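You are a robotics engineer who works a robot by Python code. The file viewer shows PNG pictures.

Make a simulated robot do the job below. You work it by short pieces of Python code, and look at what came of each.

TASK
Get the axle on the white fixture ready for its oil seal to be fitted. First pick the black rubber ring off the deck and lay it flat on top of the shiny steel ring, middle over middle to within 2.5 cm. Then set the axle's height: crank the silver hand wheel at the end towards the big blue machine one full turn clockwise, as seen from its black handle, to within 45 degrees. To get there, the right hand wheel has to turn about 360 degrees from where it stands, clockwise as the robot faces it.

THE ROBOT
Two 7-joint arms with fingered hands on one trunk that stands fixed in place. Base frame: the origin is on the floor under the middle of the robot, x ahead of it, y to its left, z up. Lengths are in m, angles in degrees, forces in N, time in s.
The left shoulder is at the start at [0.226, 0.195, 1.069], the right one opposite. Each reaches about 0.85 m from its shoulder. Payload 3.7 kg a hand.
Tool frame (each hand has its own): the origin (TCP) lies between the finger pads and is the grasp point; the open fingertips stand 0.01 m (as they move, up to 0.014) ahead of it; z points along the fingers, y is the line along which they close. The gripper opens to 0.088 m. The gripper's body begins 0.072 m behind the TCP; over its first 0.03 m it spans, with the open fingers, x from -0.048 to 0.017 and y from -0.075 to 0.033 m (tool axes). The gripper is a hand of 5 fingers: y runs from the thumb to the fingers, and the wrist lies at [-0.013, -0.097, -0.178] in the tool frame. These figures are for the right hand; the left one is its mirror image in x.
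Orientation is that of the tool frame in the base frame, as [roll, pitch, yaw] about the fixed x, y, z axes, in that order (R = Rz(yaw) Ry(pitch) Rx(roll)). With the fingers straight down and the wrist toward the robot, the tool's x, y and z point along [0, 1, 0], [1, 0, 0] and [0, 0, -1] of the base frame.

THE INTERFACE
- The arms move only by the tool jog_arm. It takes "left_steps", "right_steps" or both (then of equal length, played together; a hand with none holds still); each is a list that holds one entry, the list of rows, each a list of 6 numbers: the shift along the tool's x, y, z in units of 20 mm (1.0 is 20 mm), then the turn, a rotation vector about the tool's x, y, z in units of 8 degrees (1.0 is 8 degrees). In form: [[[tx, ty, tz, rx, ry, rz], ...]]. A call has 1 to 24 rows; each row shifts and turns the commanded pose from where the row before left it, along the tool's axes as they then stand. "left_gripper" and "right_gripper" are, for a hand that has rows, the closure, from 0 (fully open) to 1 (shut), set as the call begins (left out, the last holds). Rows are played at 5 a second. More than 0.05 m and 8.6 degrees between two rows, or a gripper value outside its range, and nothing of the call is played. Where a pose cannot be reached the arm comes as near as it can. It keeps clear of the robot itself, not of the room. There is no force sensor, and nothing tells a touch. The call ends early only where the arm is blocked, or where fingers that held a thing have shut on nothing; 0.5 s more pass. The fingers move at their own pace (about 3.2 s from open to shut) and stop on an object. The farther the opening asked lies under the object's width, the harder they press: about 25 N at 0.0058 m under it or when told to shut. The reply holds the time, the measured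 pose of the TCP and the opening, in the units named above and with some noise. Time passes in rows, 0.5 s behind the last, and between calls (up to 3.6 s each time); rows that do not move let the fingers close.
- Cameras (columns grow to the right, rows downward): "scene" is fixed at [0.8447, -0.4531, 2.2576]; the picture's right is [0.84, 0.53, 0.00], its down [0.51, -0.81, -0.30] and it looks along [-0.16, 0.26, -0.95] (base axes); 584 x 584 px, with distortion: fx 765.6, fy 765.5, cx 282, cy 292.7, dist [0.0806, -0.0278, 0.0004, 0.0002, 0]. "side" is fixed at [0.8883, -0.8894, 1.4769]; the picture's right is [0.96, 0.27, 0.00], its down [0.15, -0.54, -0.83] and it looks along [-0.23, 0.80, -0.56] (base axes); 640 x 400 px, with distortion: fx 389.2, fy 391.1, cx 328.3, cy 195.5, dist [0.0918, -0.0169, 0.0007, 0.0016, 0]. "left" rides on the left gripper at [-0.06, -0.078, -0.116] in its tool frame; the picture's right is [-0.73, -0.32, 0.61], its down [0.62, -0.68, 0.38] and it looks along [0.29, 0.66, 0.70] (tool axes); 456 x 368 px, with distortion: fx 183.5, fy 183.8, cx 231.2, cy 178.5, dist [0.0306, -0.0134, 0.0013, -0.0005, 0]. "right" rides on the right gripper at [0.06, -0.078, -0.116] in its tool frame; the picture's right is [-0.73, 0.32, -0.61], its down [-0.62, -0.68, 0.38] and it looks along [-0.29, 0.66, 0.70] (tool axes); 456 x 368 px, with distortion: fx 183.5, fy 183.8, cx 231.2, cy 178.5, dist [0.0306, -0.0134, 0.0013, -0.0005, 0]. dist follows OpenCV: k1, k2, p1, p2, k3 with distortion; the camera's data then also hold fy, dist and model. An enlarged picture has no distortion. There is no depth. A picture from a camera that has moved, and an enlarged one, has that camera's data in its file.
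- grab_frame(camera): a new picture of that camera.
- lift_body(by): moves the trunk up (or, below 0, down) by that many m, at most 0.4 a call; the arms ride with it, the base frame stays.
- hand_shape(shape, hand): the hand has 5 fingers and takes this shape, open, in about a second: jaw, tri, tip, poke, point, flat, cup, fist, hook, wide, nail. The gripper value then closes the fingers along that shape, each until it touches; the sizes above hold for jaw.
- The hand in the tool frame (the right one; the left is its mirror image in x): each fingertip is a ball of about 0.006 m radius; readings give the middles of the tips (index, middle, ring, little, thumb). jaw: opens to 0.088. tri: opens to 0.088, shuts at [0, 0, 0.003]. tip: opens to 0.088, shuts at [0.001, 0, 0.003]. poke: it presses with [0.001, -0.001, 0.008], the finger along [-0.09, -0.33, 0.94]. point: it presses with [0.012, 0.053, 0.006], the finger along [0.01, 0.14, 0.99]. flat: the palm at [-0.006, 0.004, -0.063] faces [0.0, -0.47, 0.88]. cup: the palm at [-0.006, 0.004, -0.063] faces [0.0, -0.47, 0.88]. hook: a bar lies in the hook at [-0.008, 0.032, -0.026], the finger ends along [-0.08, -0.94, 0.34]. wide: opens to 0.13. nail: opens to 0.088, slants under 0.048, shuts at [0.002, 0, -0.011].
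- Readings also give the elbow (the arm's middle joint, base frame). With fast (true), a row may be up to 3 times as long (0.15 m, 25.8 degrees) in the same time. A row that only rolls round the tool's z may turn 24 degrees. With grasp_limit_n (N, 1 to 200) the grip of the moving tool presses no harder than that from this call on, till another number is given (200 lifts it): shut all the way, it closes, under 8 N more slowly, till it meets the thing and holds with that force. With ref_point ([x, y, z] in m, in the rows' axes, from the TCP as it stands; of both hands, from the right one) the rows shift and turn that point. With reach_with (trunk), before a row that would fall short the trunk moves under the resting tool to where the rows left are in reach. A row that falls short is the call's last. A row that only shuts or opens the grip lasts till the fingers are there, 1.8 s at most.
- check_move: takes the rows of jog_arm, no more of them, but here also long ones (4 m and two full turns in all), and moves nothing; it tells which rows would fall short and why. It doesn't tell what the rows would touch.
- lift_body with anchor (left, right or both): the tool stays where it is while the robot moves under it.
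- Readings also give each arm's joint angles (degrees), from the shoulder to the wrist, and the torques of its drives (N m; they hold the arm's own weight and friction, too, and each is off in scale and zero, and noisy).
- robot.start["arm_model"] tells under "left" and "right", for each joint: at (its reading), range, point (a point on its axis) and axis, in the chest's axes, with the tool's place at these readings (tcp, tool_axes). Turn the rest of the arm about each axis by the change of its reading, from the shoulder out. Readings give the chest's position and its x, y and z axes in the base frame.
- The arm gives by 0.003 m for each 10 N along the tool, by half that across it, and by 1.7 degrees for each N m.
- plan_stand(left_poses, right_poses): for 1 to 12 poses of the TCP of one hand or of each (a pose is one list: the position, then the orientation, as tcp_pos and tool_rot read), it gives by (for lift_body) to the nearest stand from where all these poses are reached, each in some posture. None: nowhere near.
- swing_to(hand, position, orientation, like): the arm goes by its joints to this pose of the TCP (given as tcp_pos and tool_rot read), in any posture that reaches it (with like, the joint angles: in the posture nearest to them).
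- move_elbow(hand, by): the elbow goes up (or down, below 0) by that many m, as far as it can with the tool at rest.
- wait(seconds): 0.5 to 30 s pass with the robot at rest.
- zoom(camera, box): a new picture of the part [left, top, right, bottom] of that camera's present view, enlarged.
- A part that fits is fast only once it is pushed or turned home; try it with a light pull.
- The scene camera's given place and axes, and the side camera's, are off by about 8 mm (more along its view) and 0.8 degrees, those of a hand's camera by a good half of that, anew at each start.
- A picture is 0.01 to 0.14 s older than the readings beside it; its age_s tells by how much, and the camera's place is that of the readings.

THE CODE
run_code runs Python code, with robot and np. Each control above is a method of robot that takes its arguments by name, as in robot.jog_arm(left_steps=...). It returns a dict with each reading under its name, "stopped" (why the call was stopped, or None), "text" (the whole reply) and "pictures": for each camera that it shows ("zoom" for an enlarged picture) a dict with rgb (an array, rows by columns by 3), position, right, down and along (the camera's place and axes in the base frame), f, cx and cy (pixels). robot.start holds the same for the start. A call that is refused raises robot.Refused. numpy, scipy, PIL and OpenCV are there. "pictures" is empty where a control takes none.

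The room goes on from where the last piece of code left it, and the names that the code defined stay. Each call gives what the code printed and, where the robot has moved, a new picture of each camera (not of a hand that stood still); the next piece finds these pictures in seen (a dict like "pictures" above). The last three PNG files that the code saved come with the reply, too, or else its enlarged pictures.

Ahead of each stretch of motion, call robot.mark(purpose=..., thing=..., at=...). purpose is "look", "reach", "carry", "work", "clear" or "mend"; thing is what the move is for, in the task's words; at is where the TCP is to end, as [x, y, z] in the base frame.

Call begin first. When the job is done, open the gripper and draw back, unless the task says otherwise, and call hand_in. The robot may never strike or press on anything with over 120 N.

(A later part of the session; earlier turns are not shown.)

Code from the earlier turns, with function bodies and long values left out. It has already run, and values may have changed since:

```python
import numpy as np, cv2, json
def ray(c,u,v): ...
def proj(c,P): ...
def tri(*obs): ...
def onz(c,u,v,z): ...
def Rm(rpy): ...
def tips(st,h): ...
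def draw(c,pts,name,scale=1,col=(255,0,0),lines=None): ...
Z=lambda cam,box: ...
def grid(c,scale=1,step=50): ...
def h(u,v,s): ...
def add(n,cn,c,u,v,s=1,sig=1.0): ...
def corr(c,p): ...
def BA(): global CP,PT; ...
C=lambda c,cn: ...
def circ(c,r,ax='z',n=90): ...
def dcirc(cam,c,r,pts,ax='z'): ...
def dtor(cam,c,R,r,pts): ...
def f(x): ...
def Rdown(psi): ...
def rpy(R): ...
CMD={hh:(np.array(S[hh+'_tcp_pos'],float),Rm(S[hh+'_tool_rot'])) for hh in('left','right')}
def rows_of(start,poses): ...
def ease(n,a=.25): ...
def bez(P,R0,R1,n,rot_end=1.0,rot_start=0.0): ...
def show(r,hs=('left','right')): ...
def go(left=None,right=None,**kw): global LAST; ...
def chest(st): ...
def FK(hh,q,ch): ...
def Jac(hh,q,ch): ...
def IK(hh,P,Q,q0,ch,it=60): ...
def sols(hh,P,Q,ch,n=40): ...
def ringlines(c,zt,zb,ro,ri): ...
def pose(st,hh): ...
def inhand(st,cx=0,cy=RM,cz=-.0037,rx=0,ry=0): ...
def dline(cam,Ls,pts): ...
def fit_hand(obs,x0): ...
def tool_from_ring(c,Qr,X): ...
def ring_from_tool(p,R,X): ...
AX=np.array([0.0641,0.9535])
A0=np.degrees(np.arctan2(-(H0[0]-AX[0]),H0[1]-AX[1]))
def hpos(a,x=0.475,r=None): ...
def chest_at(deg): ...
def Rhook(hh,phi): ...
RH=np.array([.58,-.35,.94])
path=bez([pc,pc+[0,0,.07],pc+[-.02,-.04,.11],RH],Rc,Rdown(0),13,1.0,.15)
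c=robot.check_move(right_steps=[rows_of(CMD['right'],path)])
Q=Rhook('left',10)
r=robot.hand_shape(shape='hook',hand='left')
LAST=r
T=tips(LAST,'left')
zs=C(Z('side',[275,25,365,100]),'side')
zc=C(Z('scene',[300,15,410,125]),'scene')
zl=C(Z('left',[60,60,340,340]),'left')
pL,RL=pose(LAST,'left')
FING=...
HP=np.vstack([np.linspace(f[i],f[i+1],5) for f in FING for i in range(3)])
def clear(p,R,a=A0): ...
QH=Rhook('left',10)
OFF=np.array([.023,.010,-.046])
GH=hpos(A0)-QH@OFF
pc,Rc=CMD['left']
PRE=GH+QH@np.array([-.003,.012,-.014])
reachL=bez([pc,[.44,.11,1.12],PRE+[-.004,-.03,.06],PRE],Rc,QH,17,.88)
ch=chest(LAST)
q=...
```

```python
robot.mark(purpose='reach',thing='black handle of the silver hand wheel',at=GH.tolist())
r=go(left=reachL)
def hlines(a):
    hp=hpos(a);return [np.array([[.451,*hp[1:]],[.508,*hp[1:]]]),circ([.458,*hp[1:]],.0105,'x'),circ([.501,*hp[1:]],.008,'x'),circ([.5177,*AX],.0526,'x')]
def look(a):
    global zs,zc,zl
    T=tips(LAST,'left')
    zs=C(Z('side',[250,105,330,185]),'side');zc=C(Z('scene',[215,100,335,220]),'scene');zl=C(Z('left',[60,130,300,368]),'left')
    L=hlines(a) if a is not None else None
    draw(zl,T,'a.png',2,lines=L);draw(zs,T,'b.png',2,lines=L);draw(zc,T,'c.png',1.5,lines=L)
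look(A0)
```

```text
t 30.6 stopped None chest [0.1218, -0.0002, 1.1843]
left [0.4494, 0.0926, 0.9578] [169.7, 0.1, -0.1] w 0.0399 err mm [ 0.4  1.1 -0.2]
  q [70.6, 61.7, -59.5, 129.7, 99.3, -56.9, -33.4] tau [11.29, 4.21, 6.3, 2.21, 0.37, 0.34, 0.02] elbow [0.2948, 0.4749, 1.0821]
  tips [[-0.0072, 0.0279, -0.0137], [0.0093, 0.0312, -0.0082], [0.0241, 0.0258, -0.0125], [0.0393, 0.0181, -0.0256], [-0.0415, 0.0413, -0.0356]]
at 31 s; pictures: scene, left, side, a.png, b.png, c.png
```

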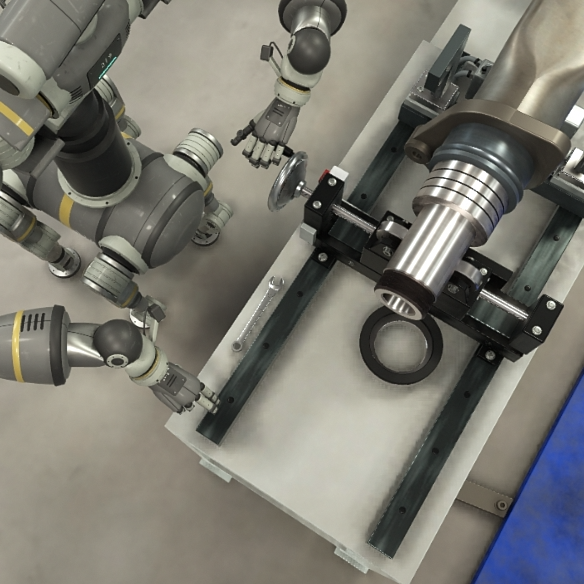

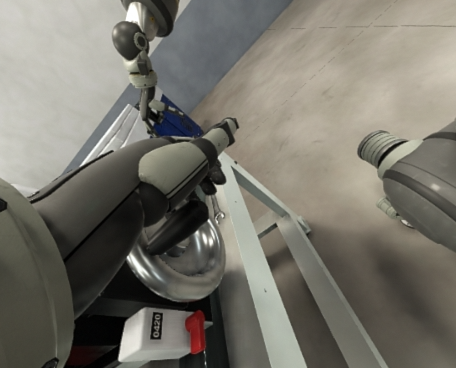

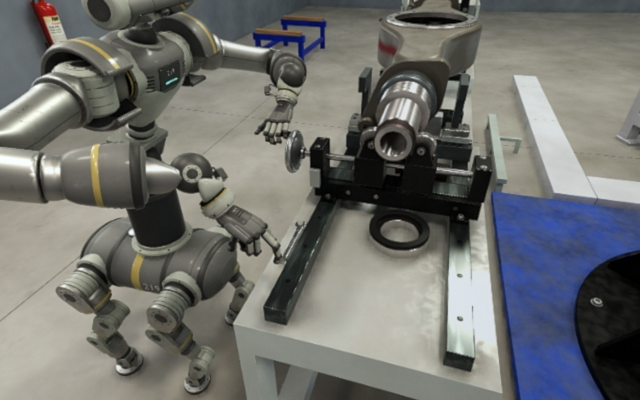

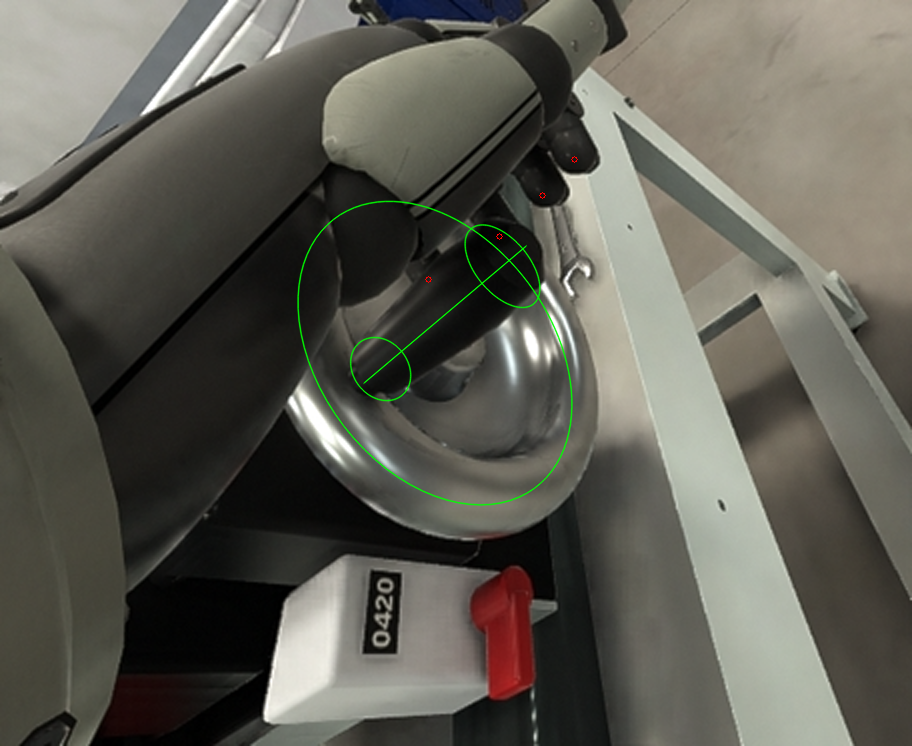

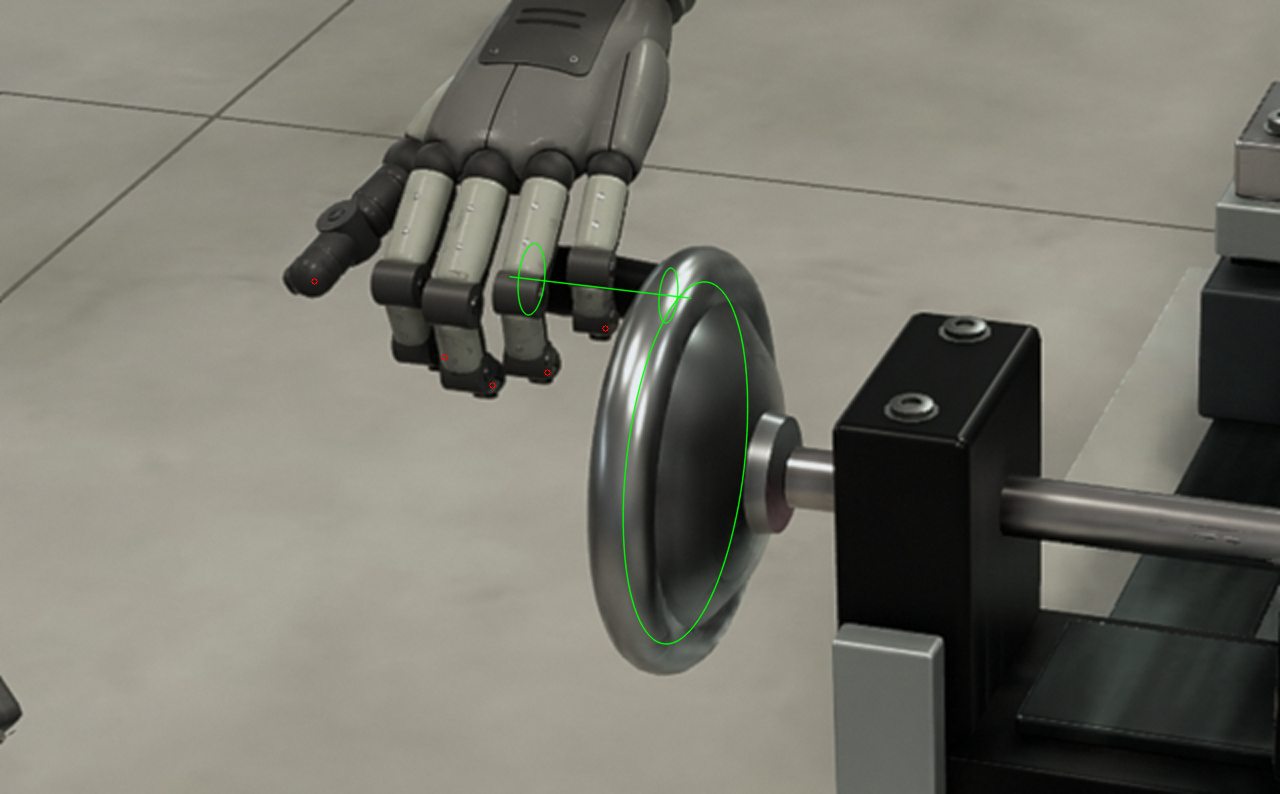

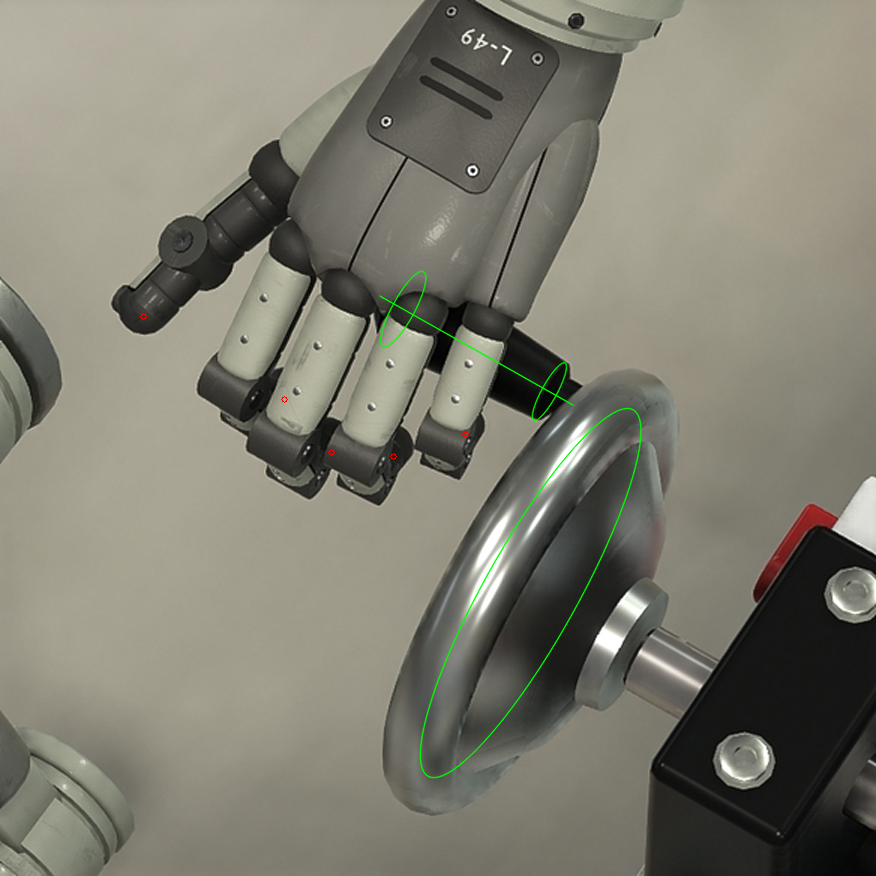

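```python
OFF=np.array([.0225,.009,-.048]);GH=hpos(A0)-QH@OFF
r=go(left=bez([CMD['left'][0],GH],QH,QH,3))
R_open=r
r=go(left=[CMD['left']],left_gripper=1.0,grasp_limit_n=15)
look(A0)
```

```text
t 34.1 stopped None chest [0.1217, -0.0002, 1.1844]
left [0.4518, 0.1004, 0.9408] [169.8, 0.2, -0.1] w 0.0399 err mm [-0.7  0.9  0.4]
  q [68.3, 62.5, -60.0, 128.0, 99.3, -55.8, -36.9] tau [11.06, 4.16, 6.36, 2.27, 0.21, 0.42, 0.07] elbow [0.2877, 0.4778, 1.0759]
  tips [[-0.0072, 0.0279, -0.0137], [0.0093, 0.0312, -0.0082], [0.0241, 0.0258, -0.0125], [0.0393, 0.0181, -0.0256], [-0.0415, 0.0413, -0.0356]]
t 37.1 stopped None chest [0.1223, -0.0, 1.1842]
left [0.4522, 0.0993, 0.9399] [169.8, 0.4, -0.1] w 0.0083 err mm [-0.3 -0.2 -0.5]
  q [68.3, 62.4, -60.0, 128.0, 99.3, -55.9, -36.9] tau [13.49, 3.75, 8.74, 3.31, 0.81, 1.33, -0.01] elbow [0.288, 0.4766, 1.0755]
  tips [[-0.0063, 0.0036, -0.0469], [0.0078, 0.0006, -0.0378], [0.0223, 0.0001, -0.0396], [0.0367, 0.004, -0.0378], [-0.0369, 0.0421, -0.035]]
at 38 s; pictures: scene, left, side, a.png, b.png, c.png
```

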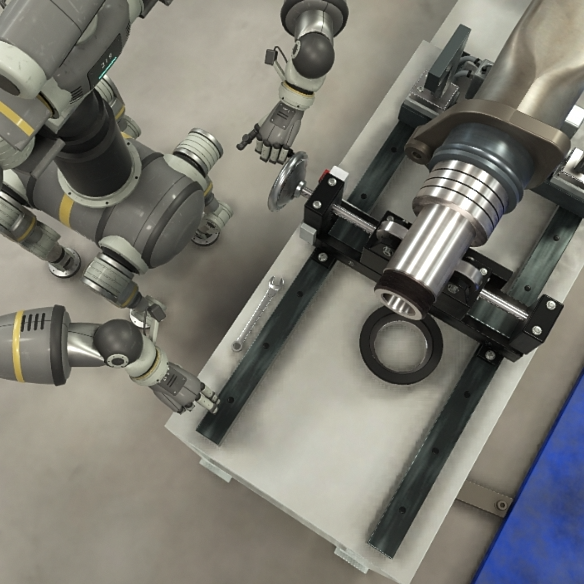

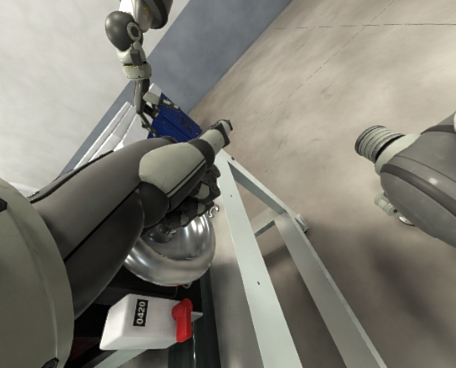

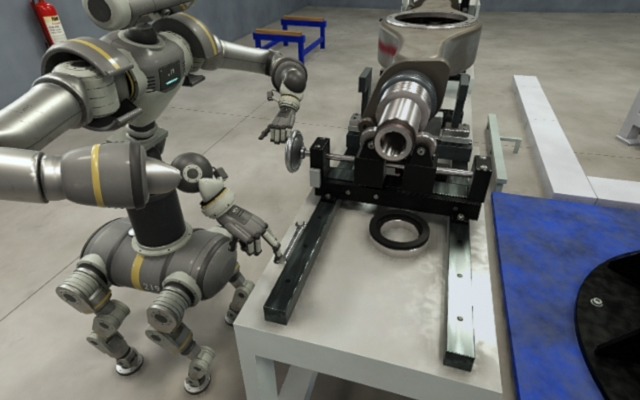

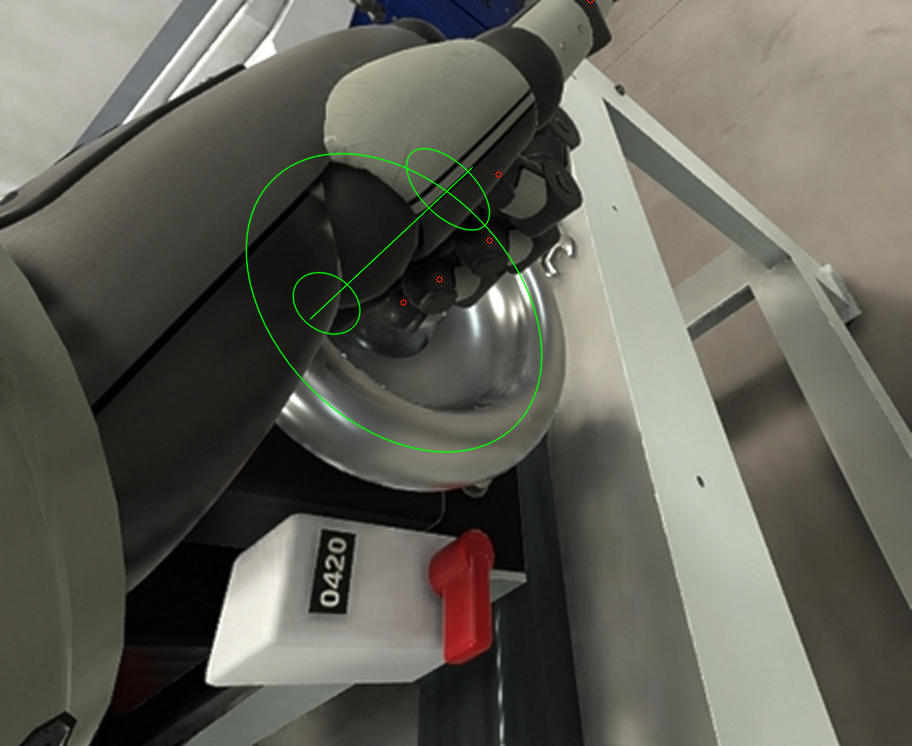

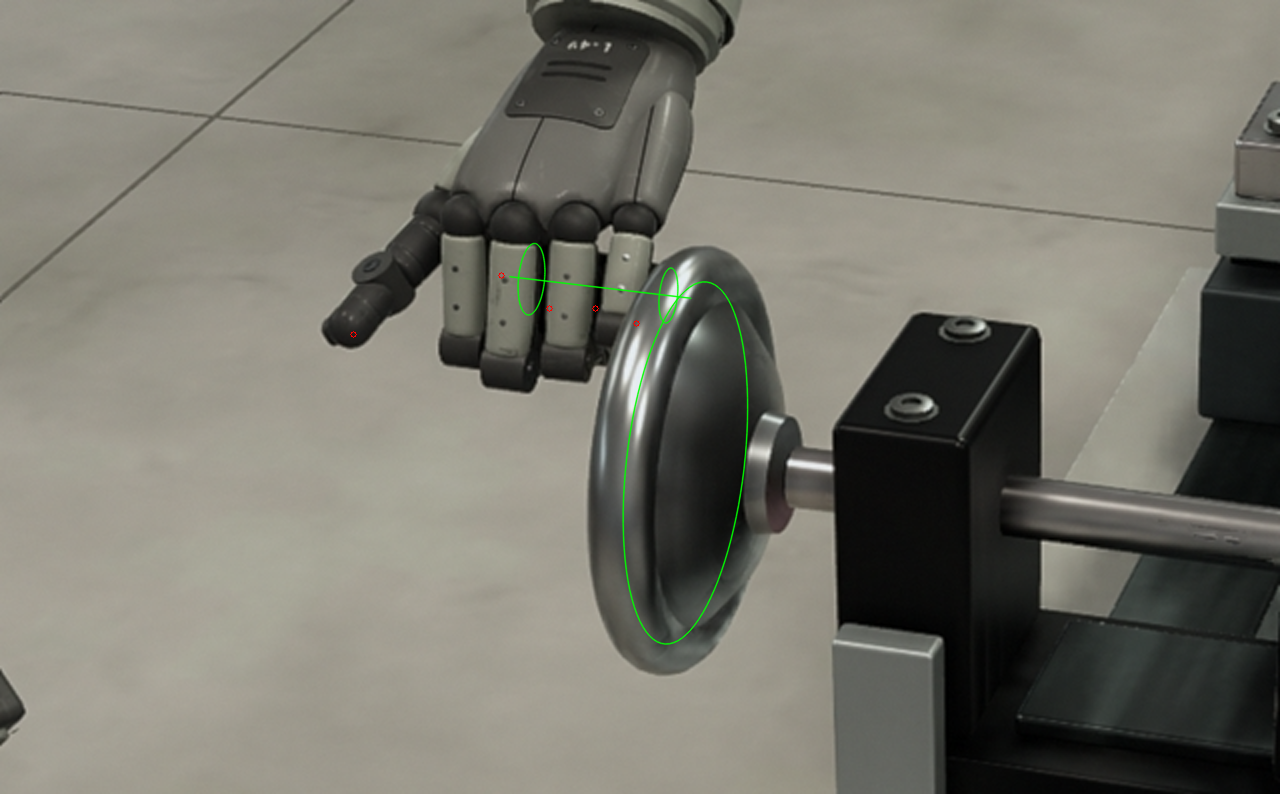

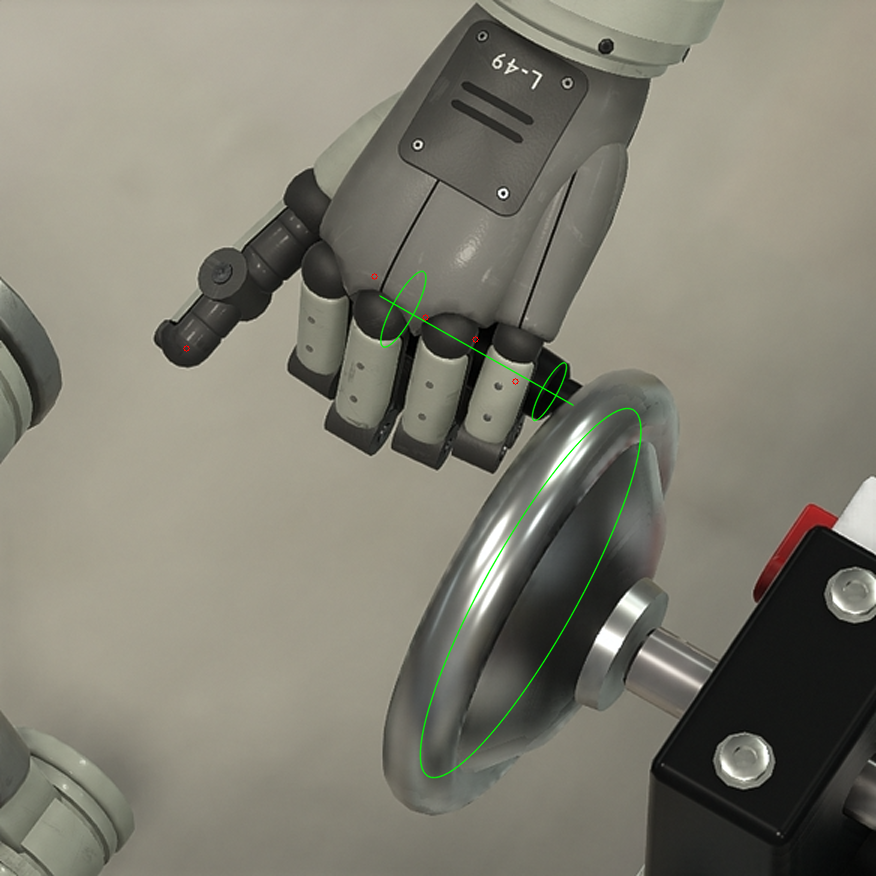

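```python
def force(st,ref=None):
    ref=ref or R_open
    q=st['left_joint angles'];p,R,pts,axs=FK('left',q,chest(st));hp=p+R@OFF
    J=np.cross(axs,hp-pts);dt=np.array(st['left_joint torques'])-np.array(ref['left_joint torques'])
    w=np.array([.5,.5,.7,1,3,3,3])
    return (-np.linalg.lstsq(J*w[:,None],dt*w,rcond=None)[0]).round(1)
print('force on hand',force(LAST))
OFF2=OFF+np.array([0,.001,-.001])
def crank(angs): return [(hpos(A0+a)-QH@OFF2,QH) for a in angs]
robot.mark(purpose='work',thing='silver hand wheel',at=crank([360])[0][0].tolist())
r=go(left=crank(60*ease(7)));print('force on hand',force(r))
look(A0+60)
```

```text
force on hand [ 0.3  0.7 -8.1]
t 39.6 stopped None chest [0.1217, 0.0017, 1.183]
left [0.4517, 0.0579, 0.9504] [168.4, 0.1, 0.9] w 0.0051 err mm [-0.8  5.9 -1.2]
  q [71.7, 55.8, -62.4, 129.0, 93.2, -54.9, -27.2] tau [13.93, -4.58, 7.57, 5.59, 1.28, 2.87, -0.04] elbow [0.3219, 0.4533, 1.0617]
  tips [[-0.0062, 0.0008, -0.0512], [0.0083, -0.0092, -0.0469], [0.0227, -0.0087, -0.051], [0.0361, 0.0015, -0.038], [-0.0369, 0.0421, -0.035]]
force on hand [-0.8 20.4 -5.3]
at 40 s; pictures: scene, left, side, a.png, b.png, c.png
```

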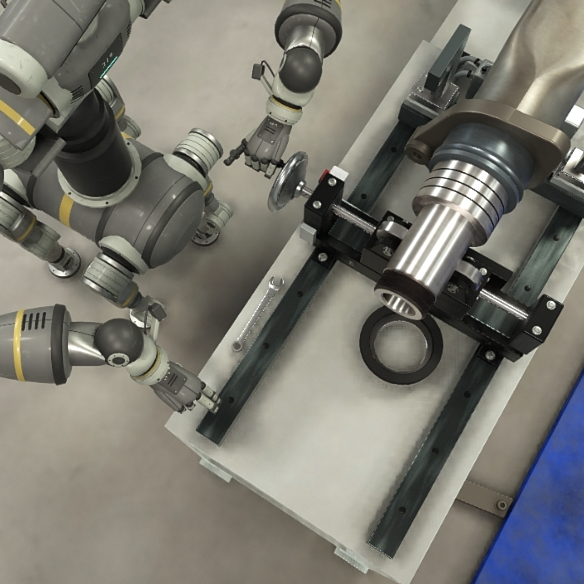

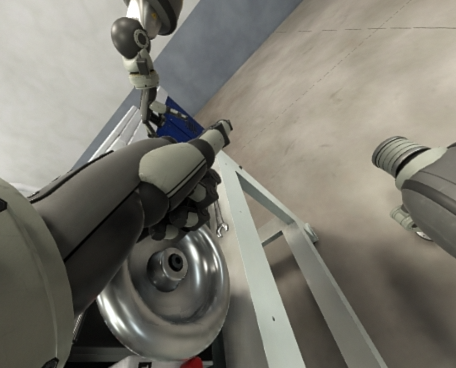

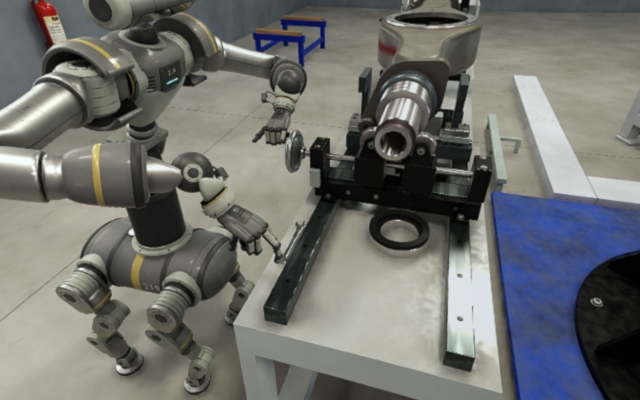

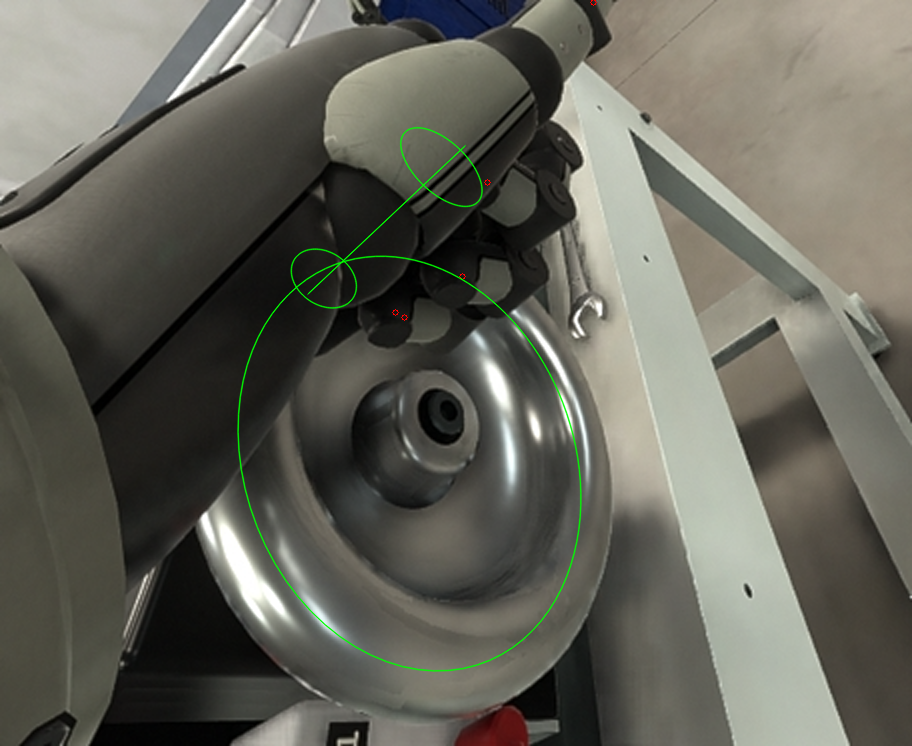

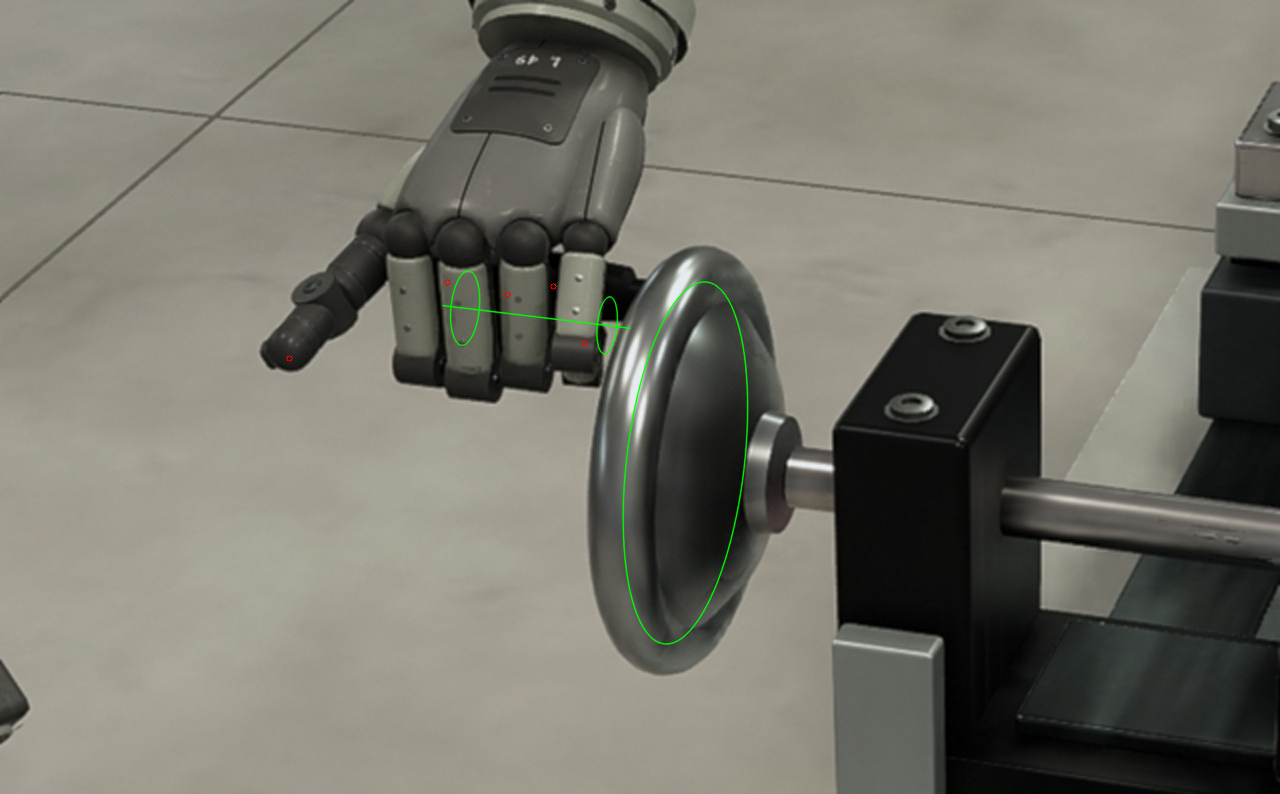

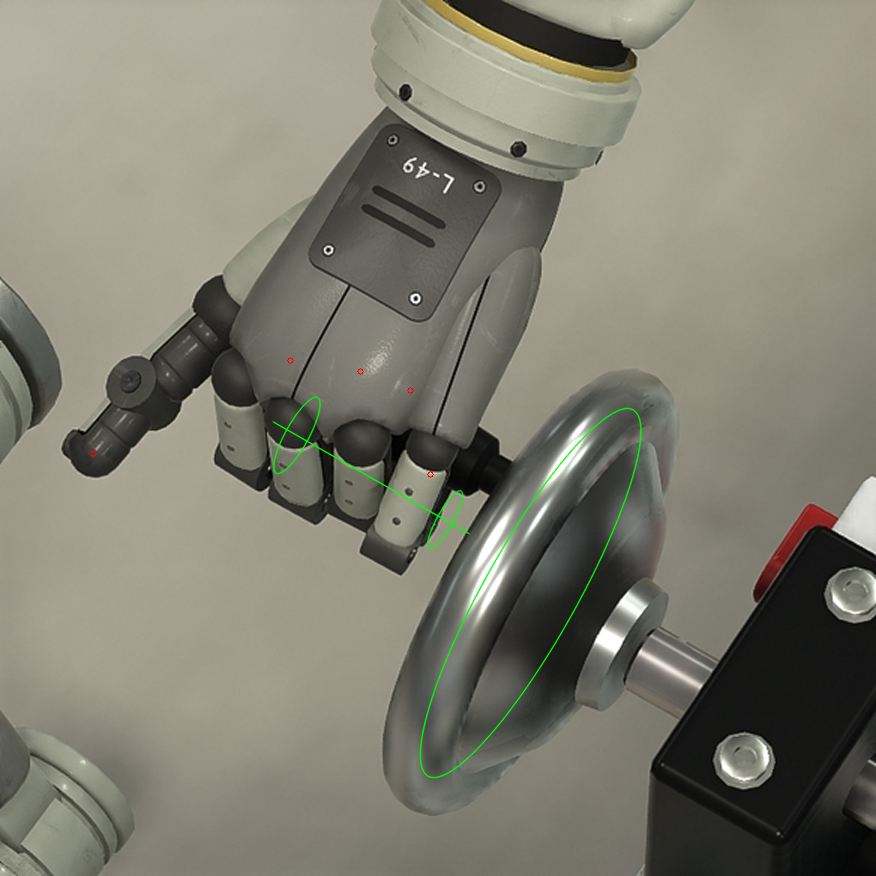

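```python
P,e=tri((zs,*h(632,284,2)),(zc,*h(488,465,1.5)));print(P,e,np.degrees(np.arctan2(-(P[1]-AX[0]),P[2]-AX[1])),np.linalg.norm(P[1:]-AX))
p,R=pose(LAST,'left');print(R.T@(P-p))
for a in(-12,-7,-2): print(a,(R.T@(hpos(a)-p)).round(4))
zl=C(Z('left',[125,165,235,265]),'left');zl['rgb']=(255*(zl['rgb']/255.)**.55).astype(np.uint8)
zs=C(Z('side',[260,115,310,155]),'side');zs['rgb']=(255*(zs['rgb']/255.)**.6).astype(np.uint8)
zc=C(Z('scene',[235,125,305,195]),'scene');zc['rgb']=(255*(zc['rgb']/255.)**.6).astype(np.uint8)
T=tips(LAST,'left');L=hlines(-7)
draw(zl,T,'a.png',2.5,lines=L);draw(zs,T,'b.png',2,lines=L);draw(zc,T,'c.png',1.5,lines=L);
```

```text
[0.5035 0.0661 1.0076] [0.0003, 0.0003] -2.1171792722050506 0.054136955954320186
[ 0.0518225   0.00428536 -0.05760542]
-12 [ 0.0235 -0.0054 -0.0542]
-7 [ 0.0234 -0.0011 -0.054 ]
-2 [ 0.0233  0.0032 -0.0535]
at 42 s; pictures: a.png, b.png, c.png
```

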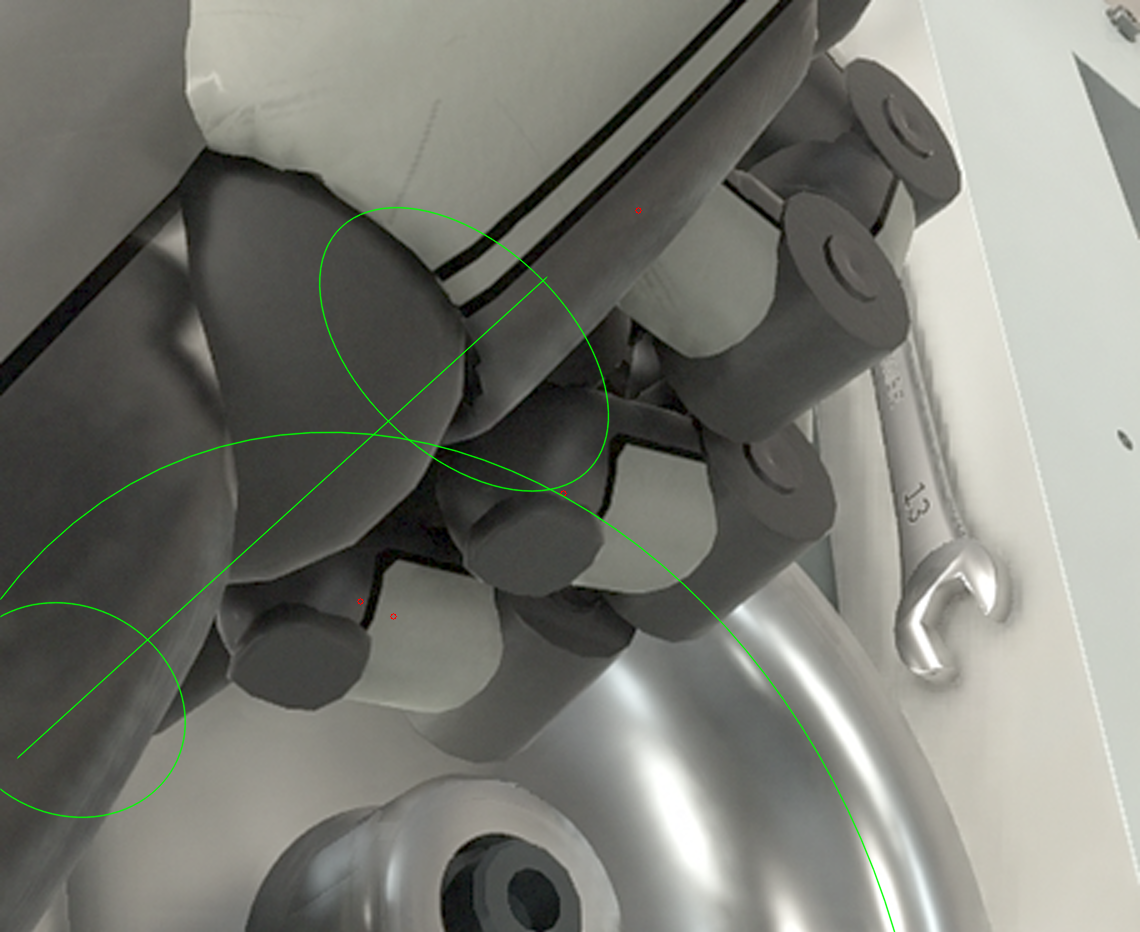

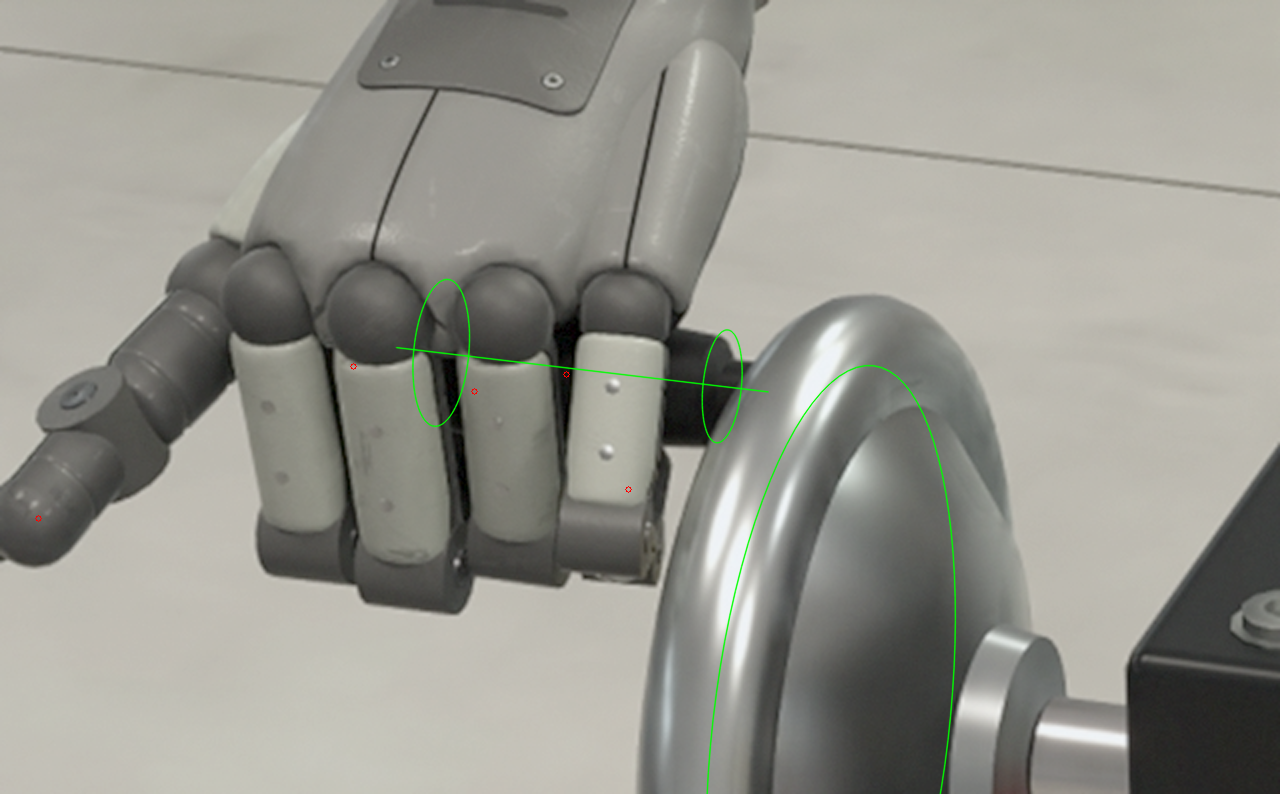

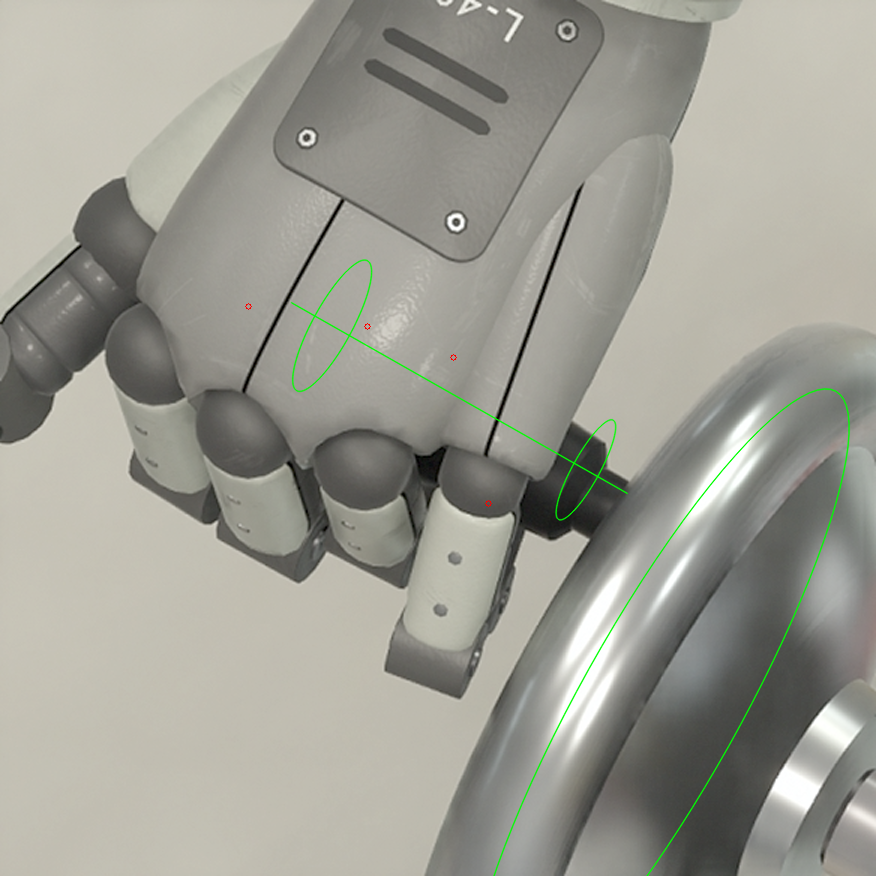

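```python
OFF2=np.array([.0225,.004,-.0535])
hc=CMD['left'][0]+QH@OFF2;a_now=np.degrees(np.arctan2(-(hc[1]-AX[0]),hc[2]-AX[1]))-A0;print(a_now,np.linalg.norm(hc[1:]-AX))
r=go(left=crank(a_now+(200-a_now)*ease(12,.17)));print('force on hand',force(r))
def hand_angle(st):
    p,R=pose(st,'left');hc=p+R@OFF2;return np.degrees(np.arctan2(-(hc[1]-AX[0]),hc[2]-AX[1])),np.linalg.norm(hc[1:]-AX)
print(hand_angle(r));look(hand_angle(r)[0])
```

```text
51.85239819710337 0.05190830609372163
t 47.1 stopped None chest [0.1239, -0.0049, 1.1811]
left [0.4514, 0.0246, 0.8602] [173.4, 0.3, -1.3] w 0.0025 err mm [ -1.1 -13.6   5.6]
  q [67.3, 48.0, -71.6, 122.2, 80.4, -52.8, -28.3] tau [13.62, 17.15, 6.8, -1.36, -0.86, -2.73, -0.01] elbow [0.3342, 0.4233, 1.0244]
  tips [[-0.0061, -0.0012, -0.0543], [0.0081, -0.0103, -0.0563], [0.0217, -0.0105, -0.0596], [0.0366, 0.0008, -0.0463], [-0.0369, 0.0421, -0.035]]
force on hand [  2.7 -33.6  -5. ]
(np.float64(136.4543907742722), np.float64(0.05492813726228164))
at 48 s; pictures: scene, right, left, side, a.png, b.png, c.png
```

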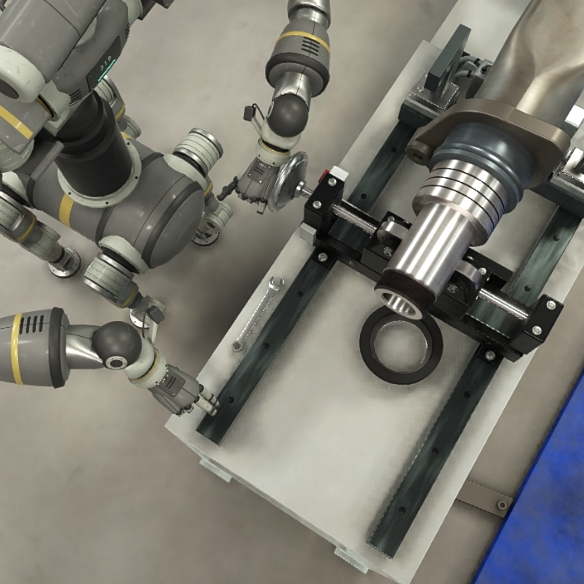

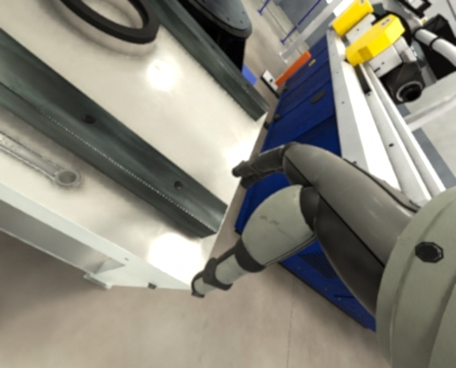

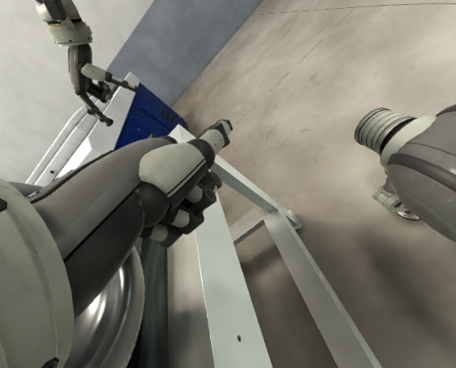

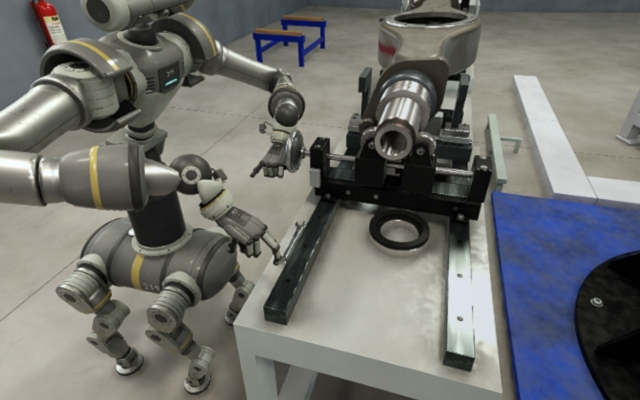

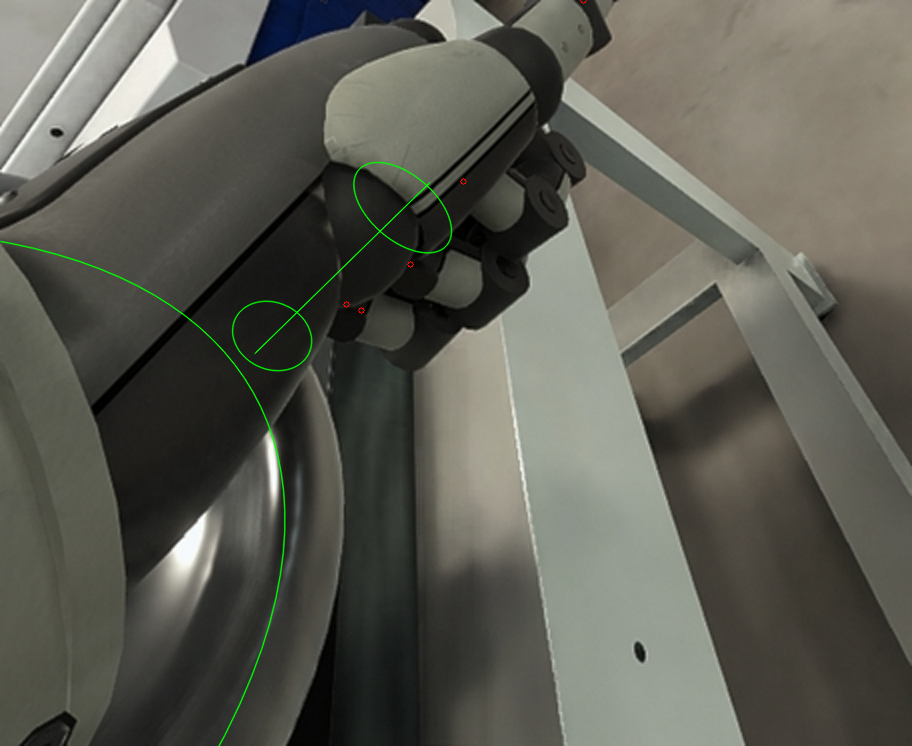

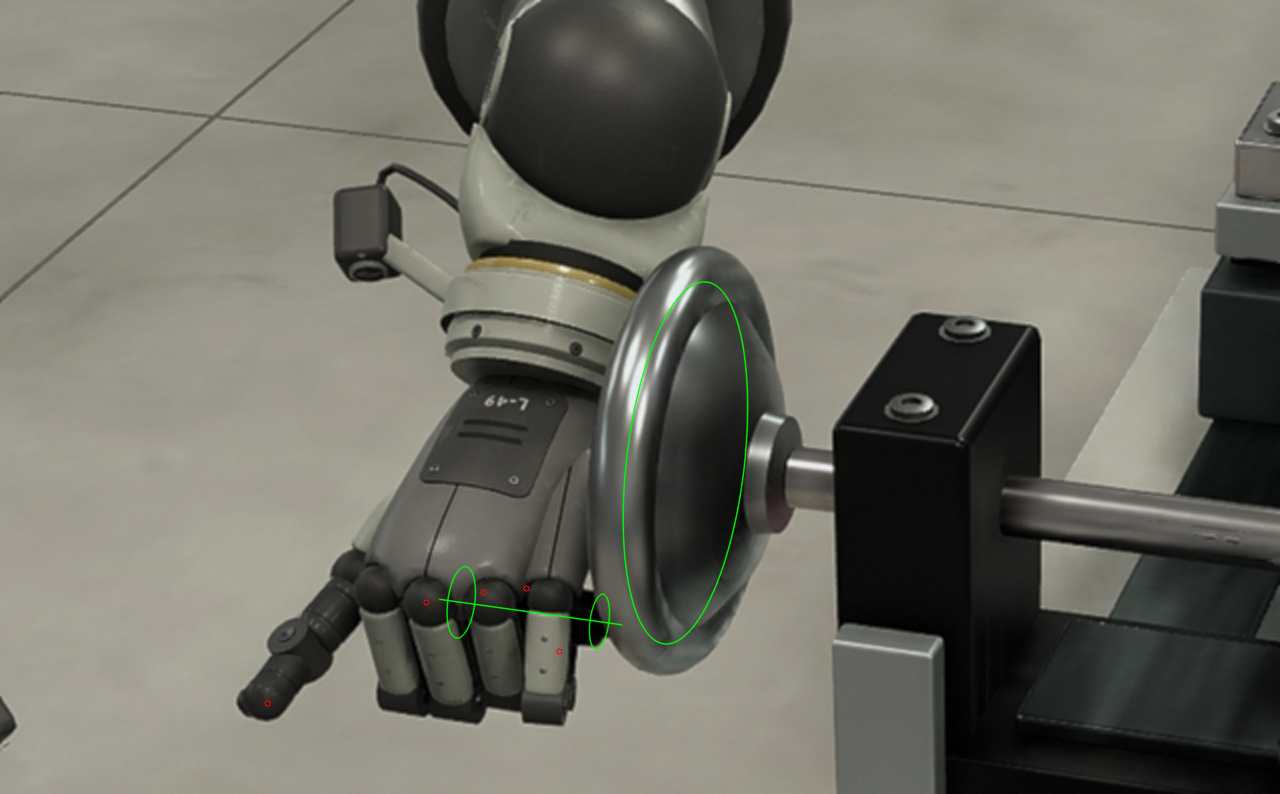

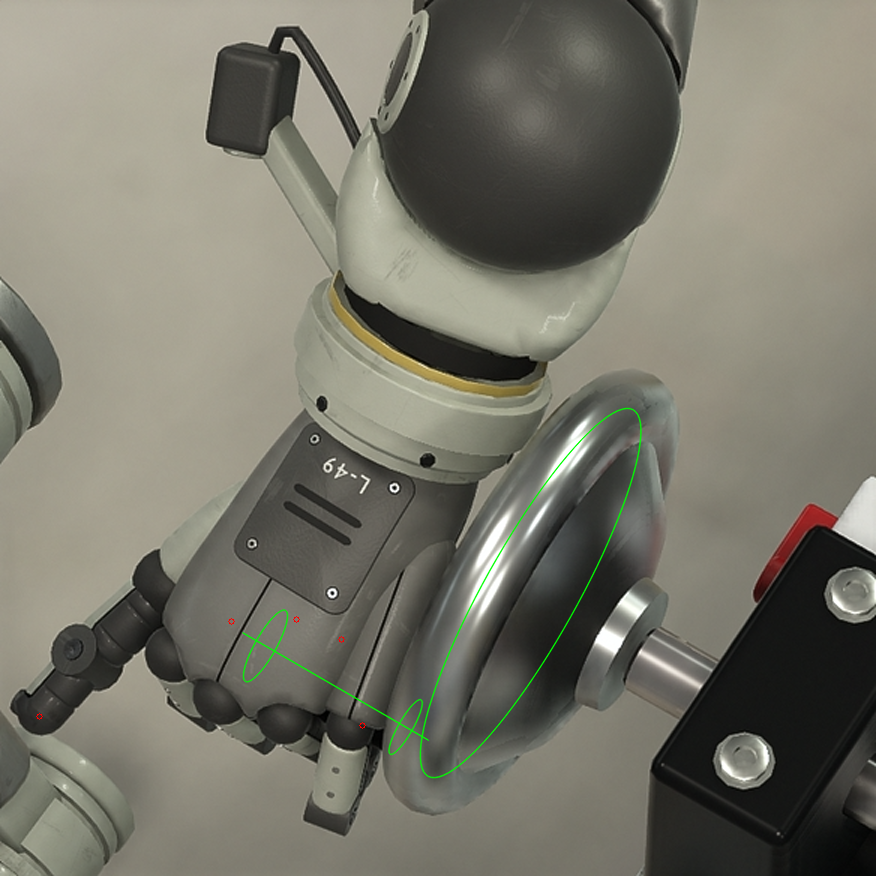

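```python
OFF2=np.array([.0235,.000,-.0555])
hc=CMD['left'][0]+QH@OFF2;a_now=np.degrees(np.arctan2(-(hc[1]-AX[0]),hc[2]-AX[1]))-A0;print(a_now,np.linalg.norm(hc[1:]-AX))
r=go(left=crank(a_now+(366-a_now)*ease(17,.14)));print('force on hand',force(r))
print(hand_angle(r),A0);look(A0)
```

```text
204.11305178775575 0.04711727156365242
t 53.4 stopped None chest [0.1244, 0.0011, 1.1814]
left [0.4504, 0.0895, 0.9374] [169.5, 2.0, 0.6] w 0.0004 err mm [-1.1  4.1 -0.6]
  q [70.1, 61.1, -62.5, 128.0, 98.6, -54.9, -34.1] tau [19.22, -0.91, 13.2, 7.78, 2.19, 3.41, -0.33] elbow [0.2952, 0.475, 1.0764]
  tips [[-0.0061, -0.0012, -0.0543], [0.0076, -0.0106, -0.0586], [0.0225, -0.0104, -0.0595], [0.0358, -0.0079, -0.0504], [-0.0369, 0.0421, -0.035]]
force on hand [  2.5   8.6 -23.8]
(np.float64(-43.565600730484704), np.float64(0.05191554685276535)) -44.350783825367735
at 54 s; pictures: scene, right, left, side, a.png, b.png, c.png
```

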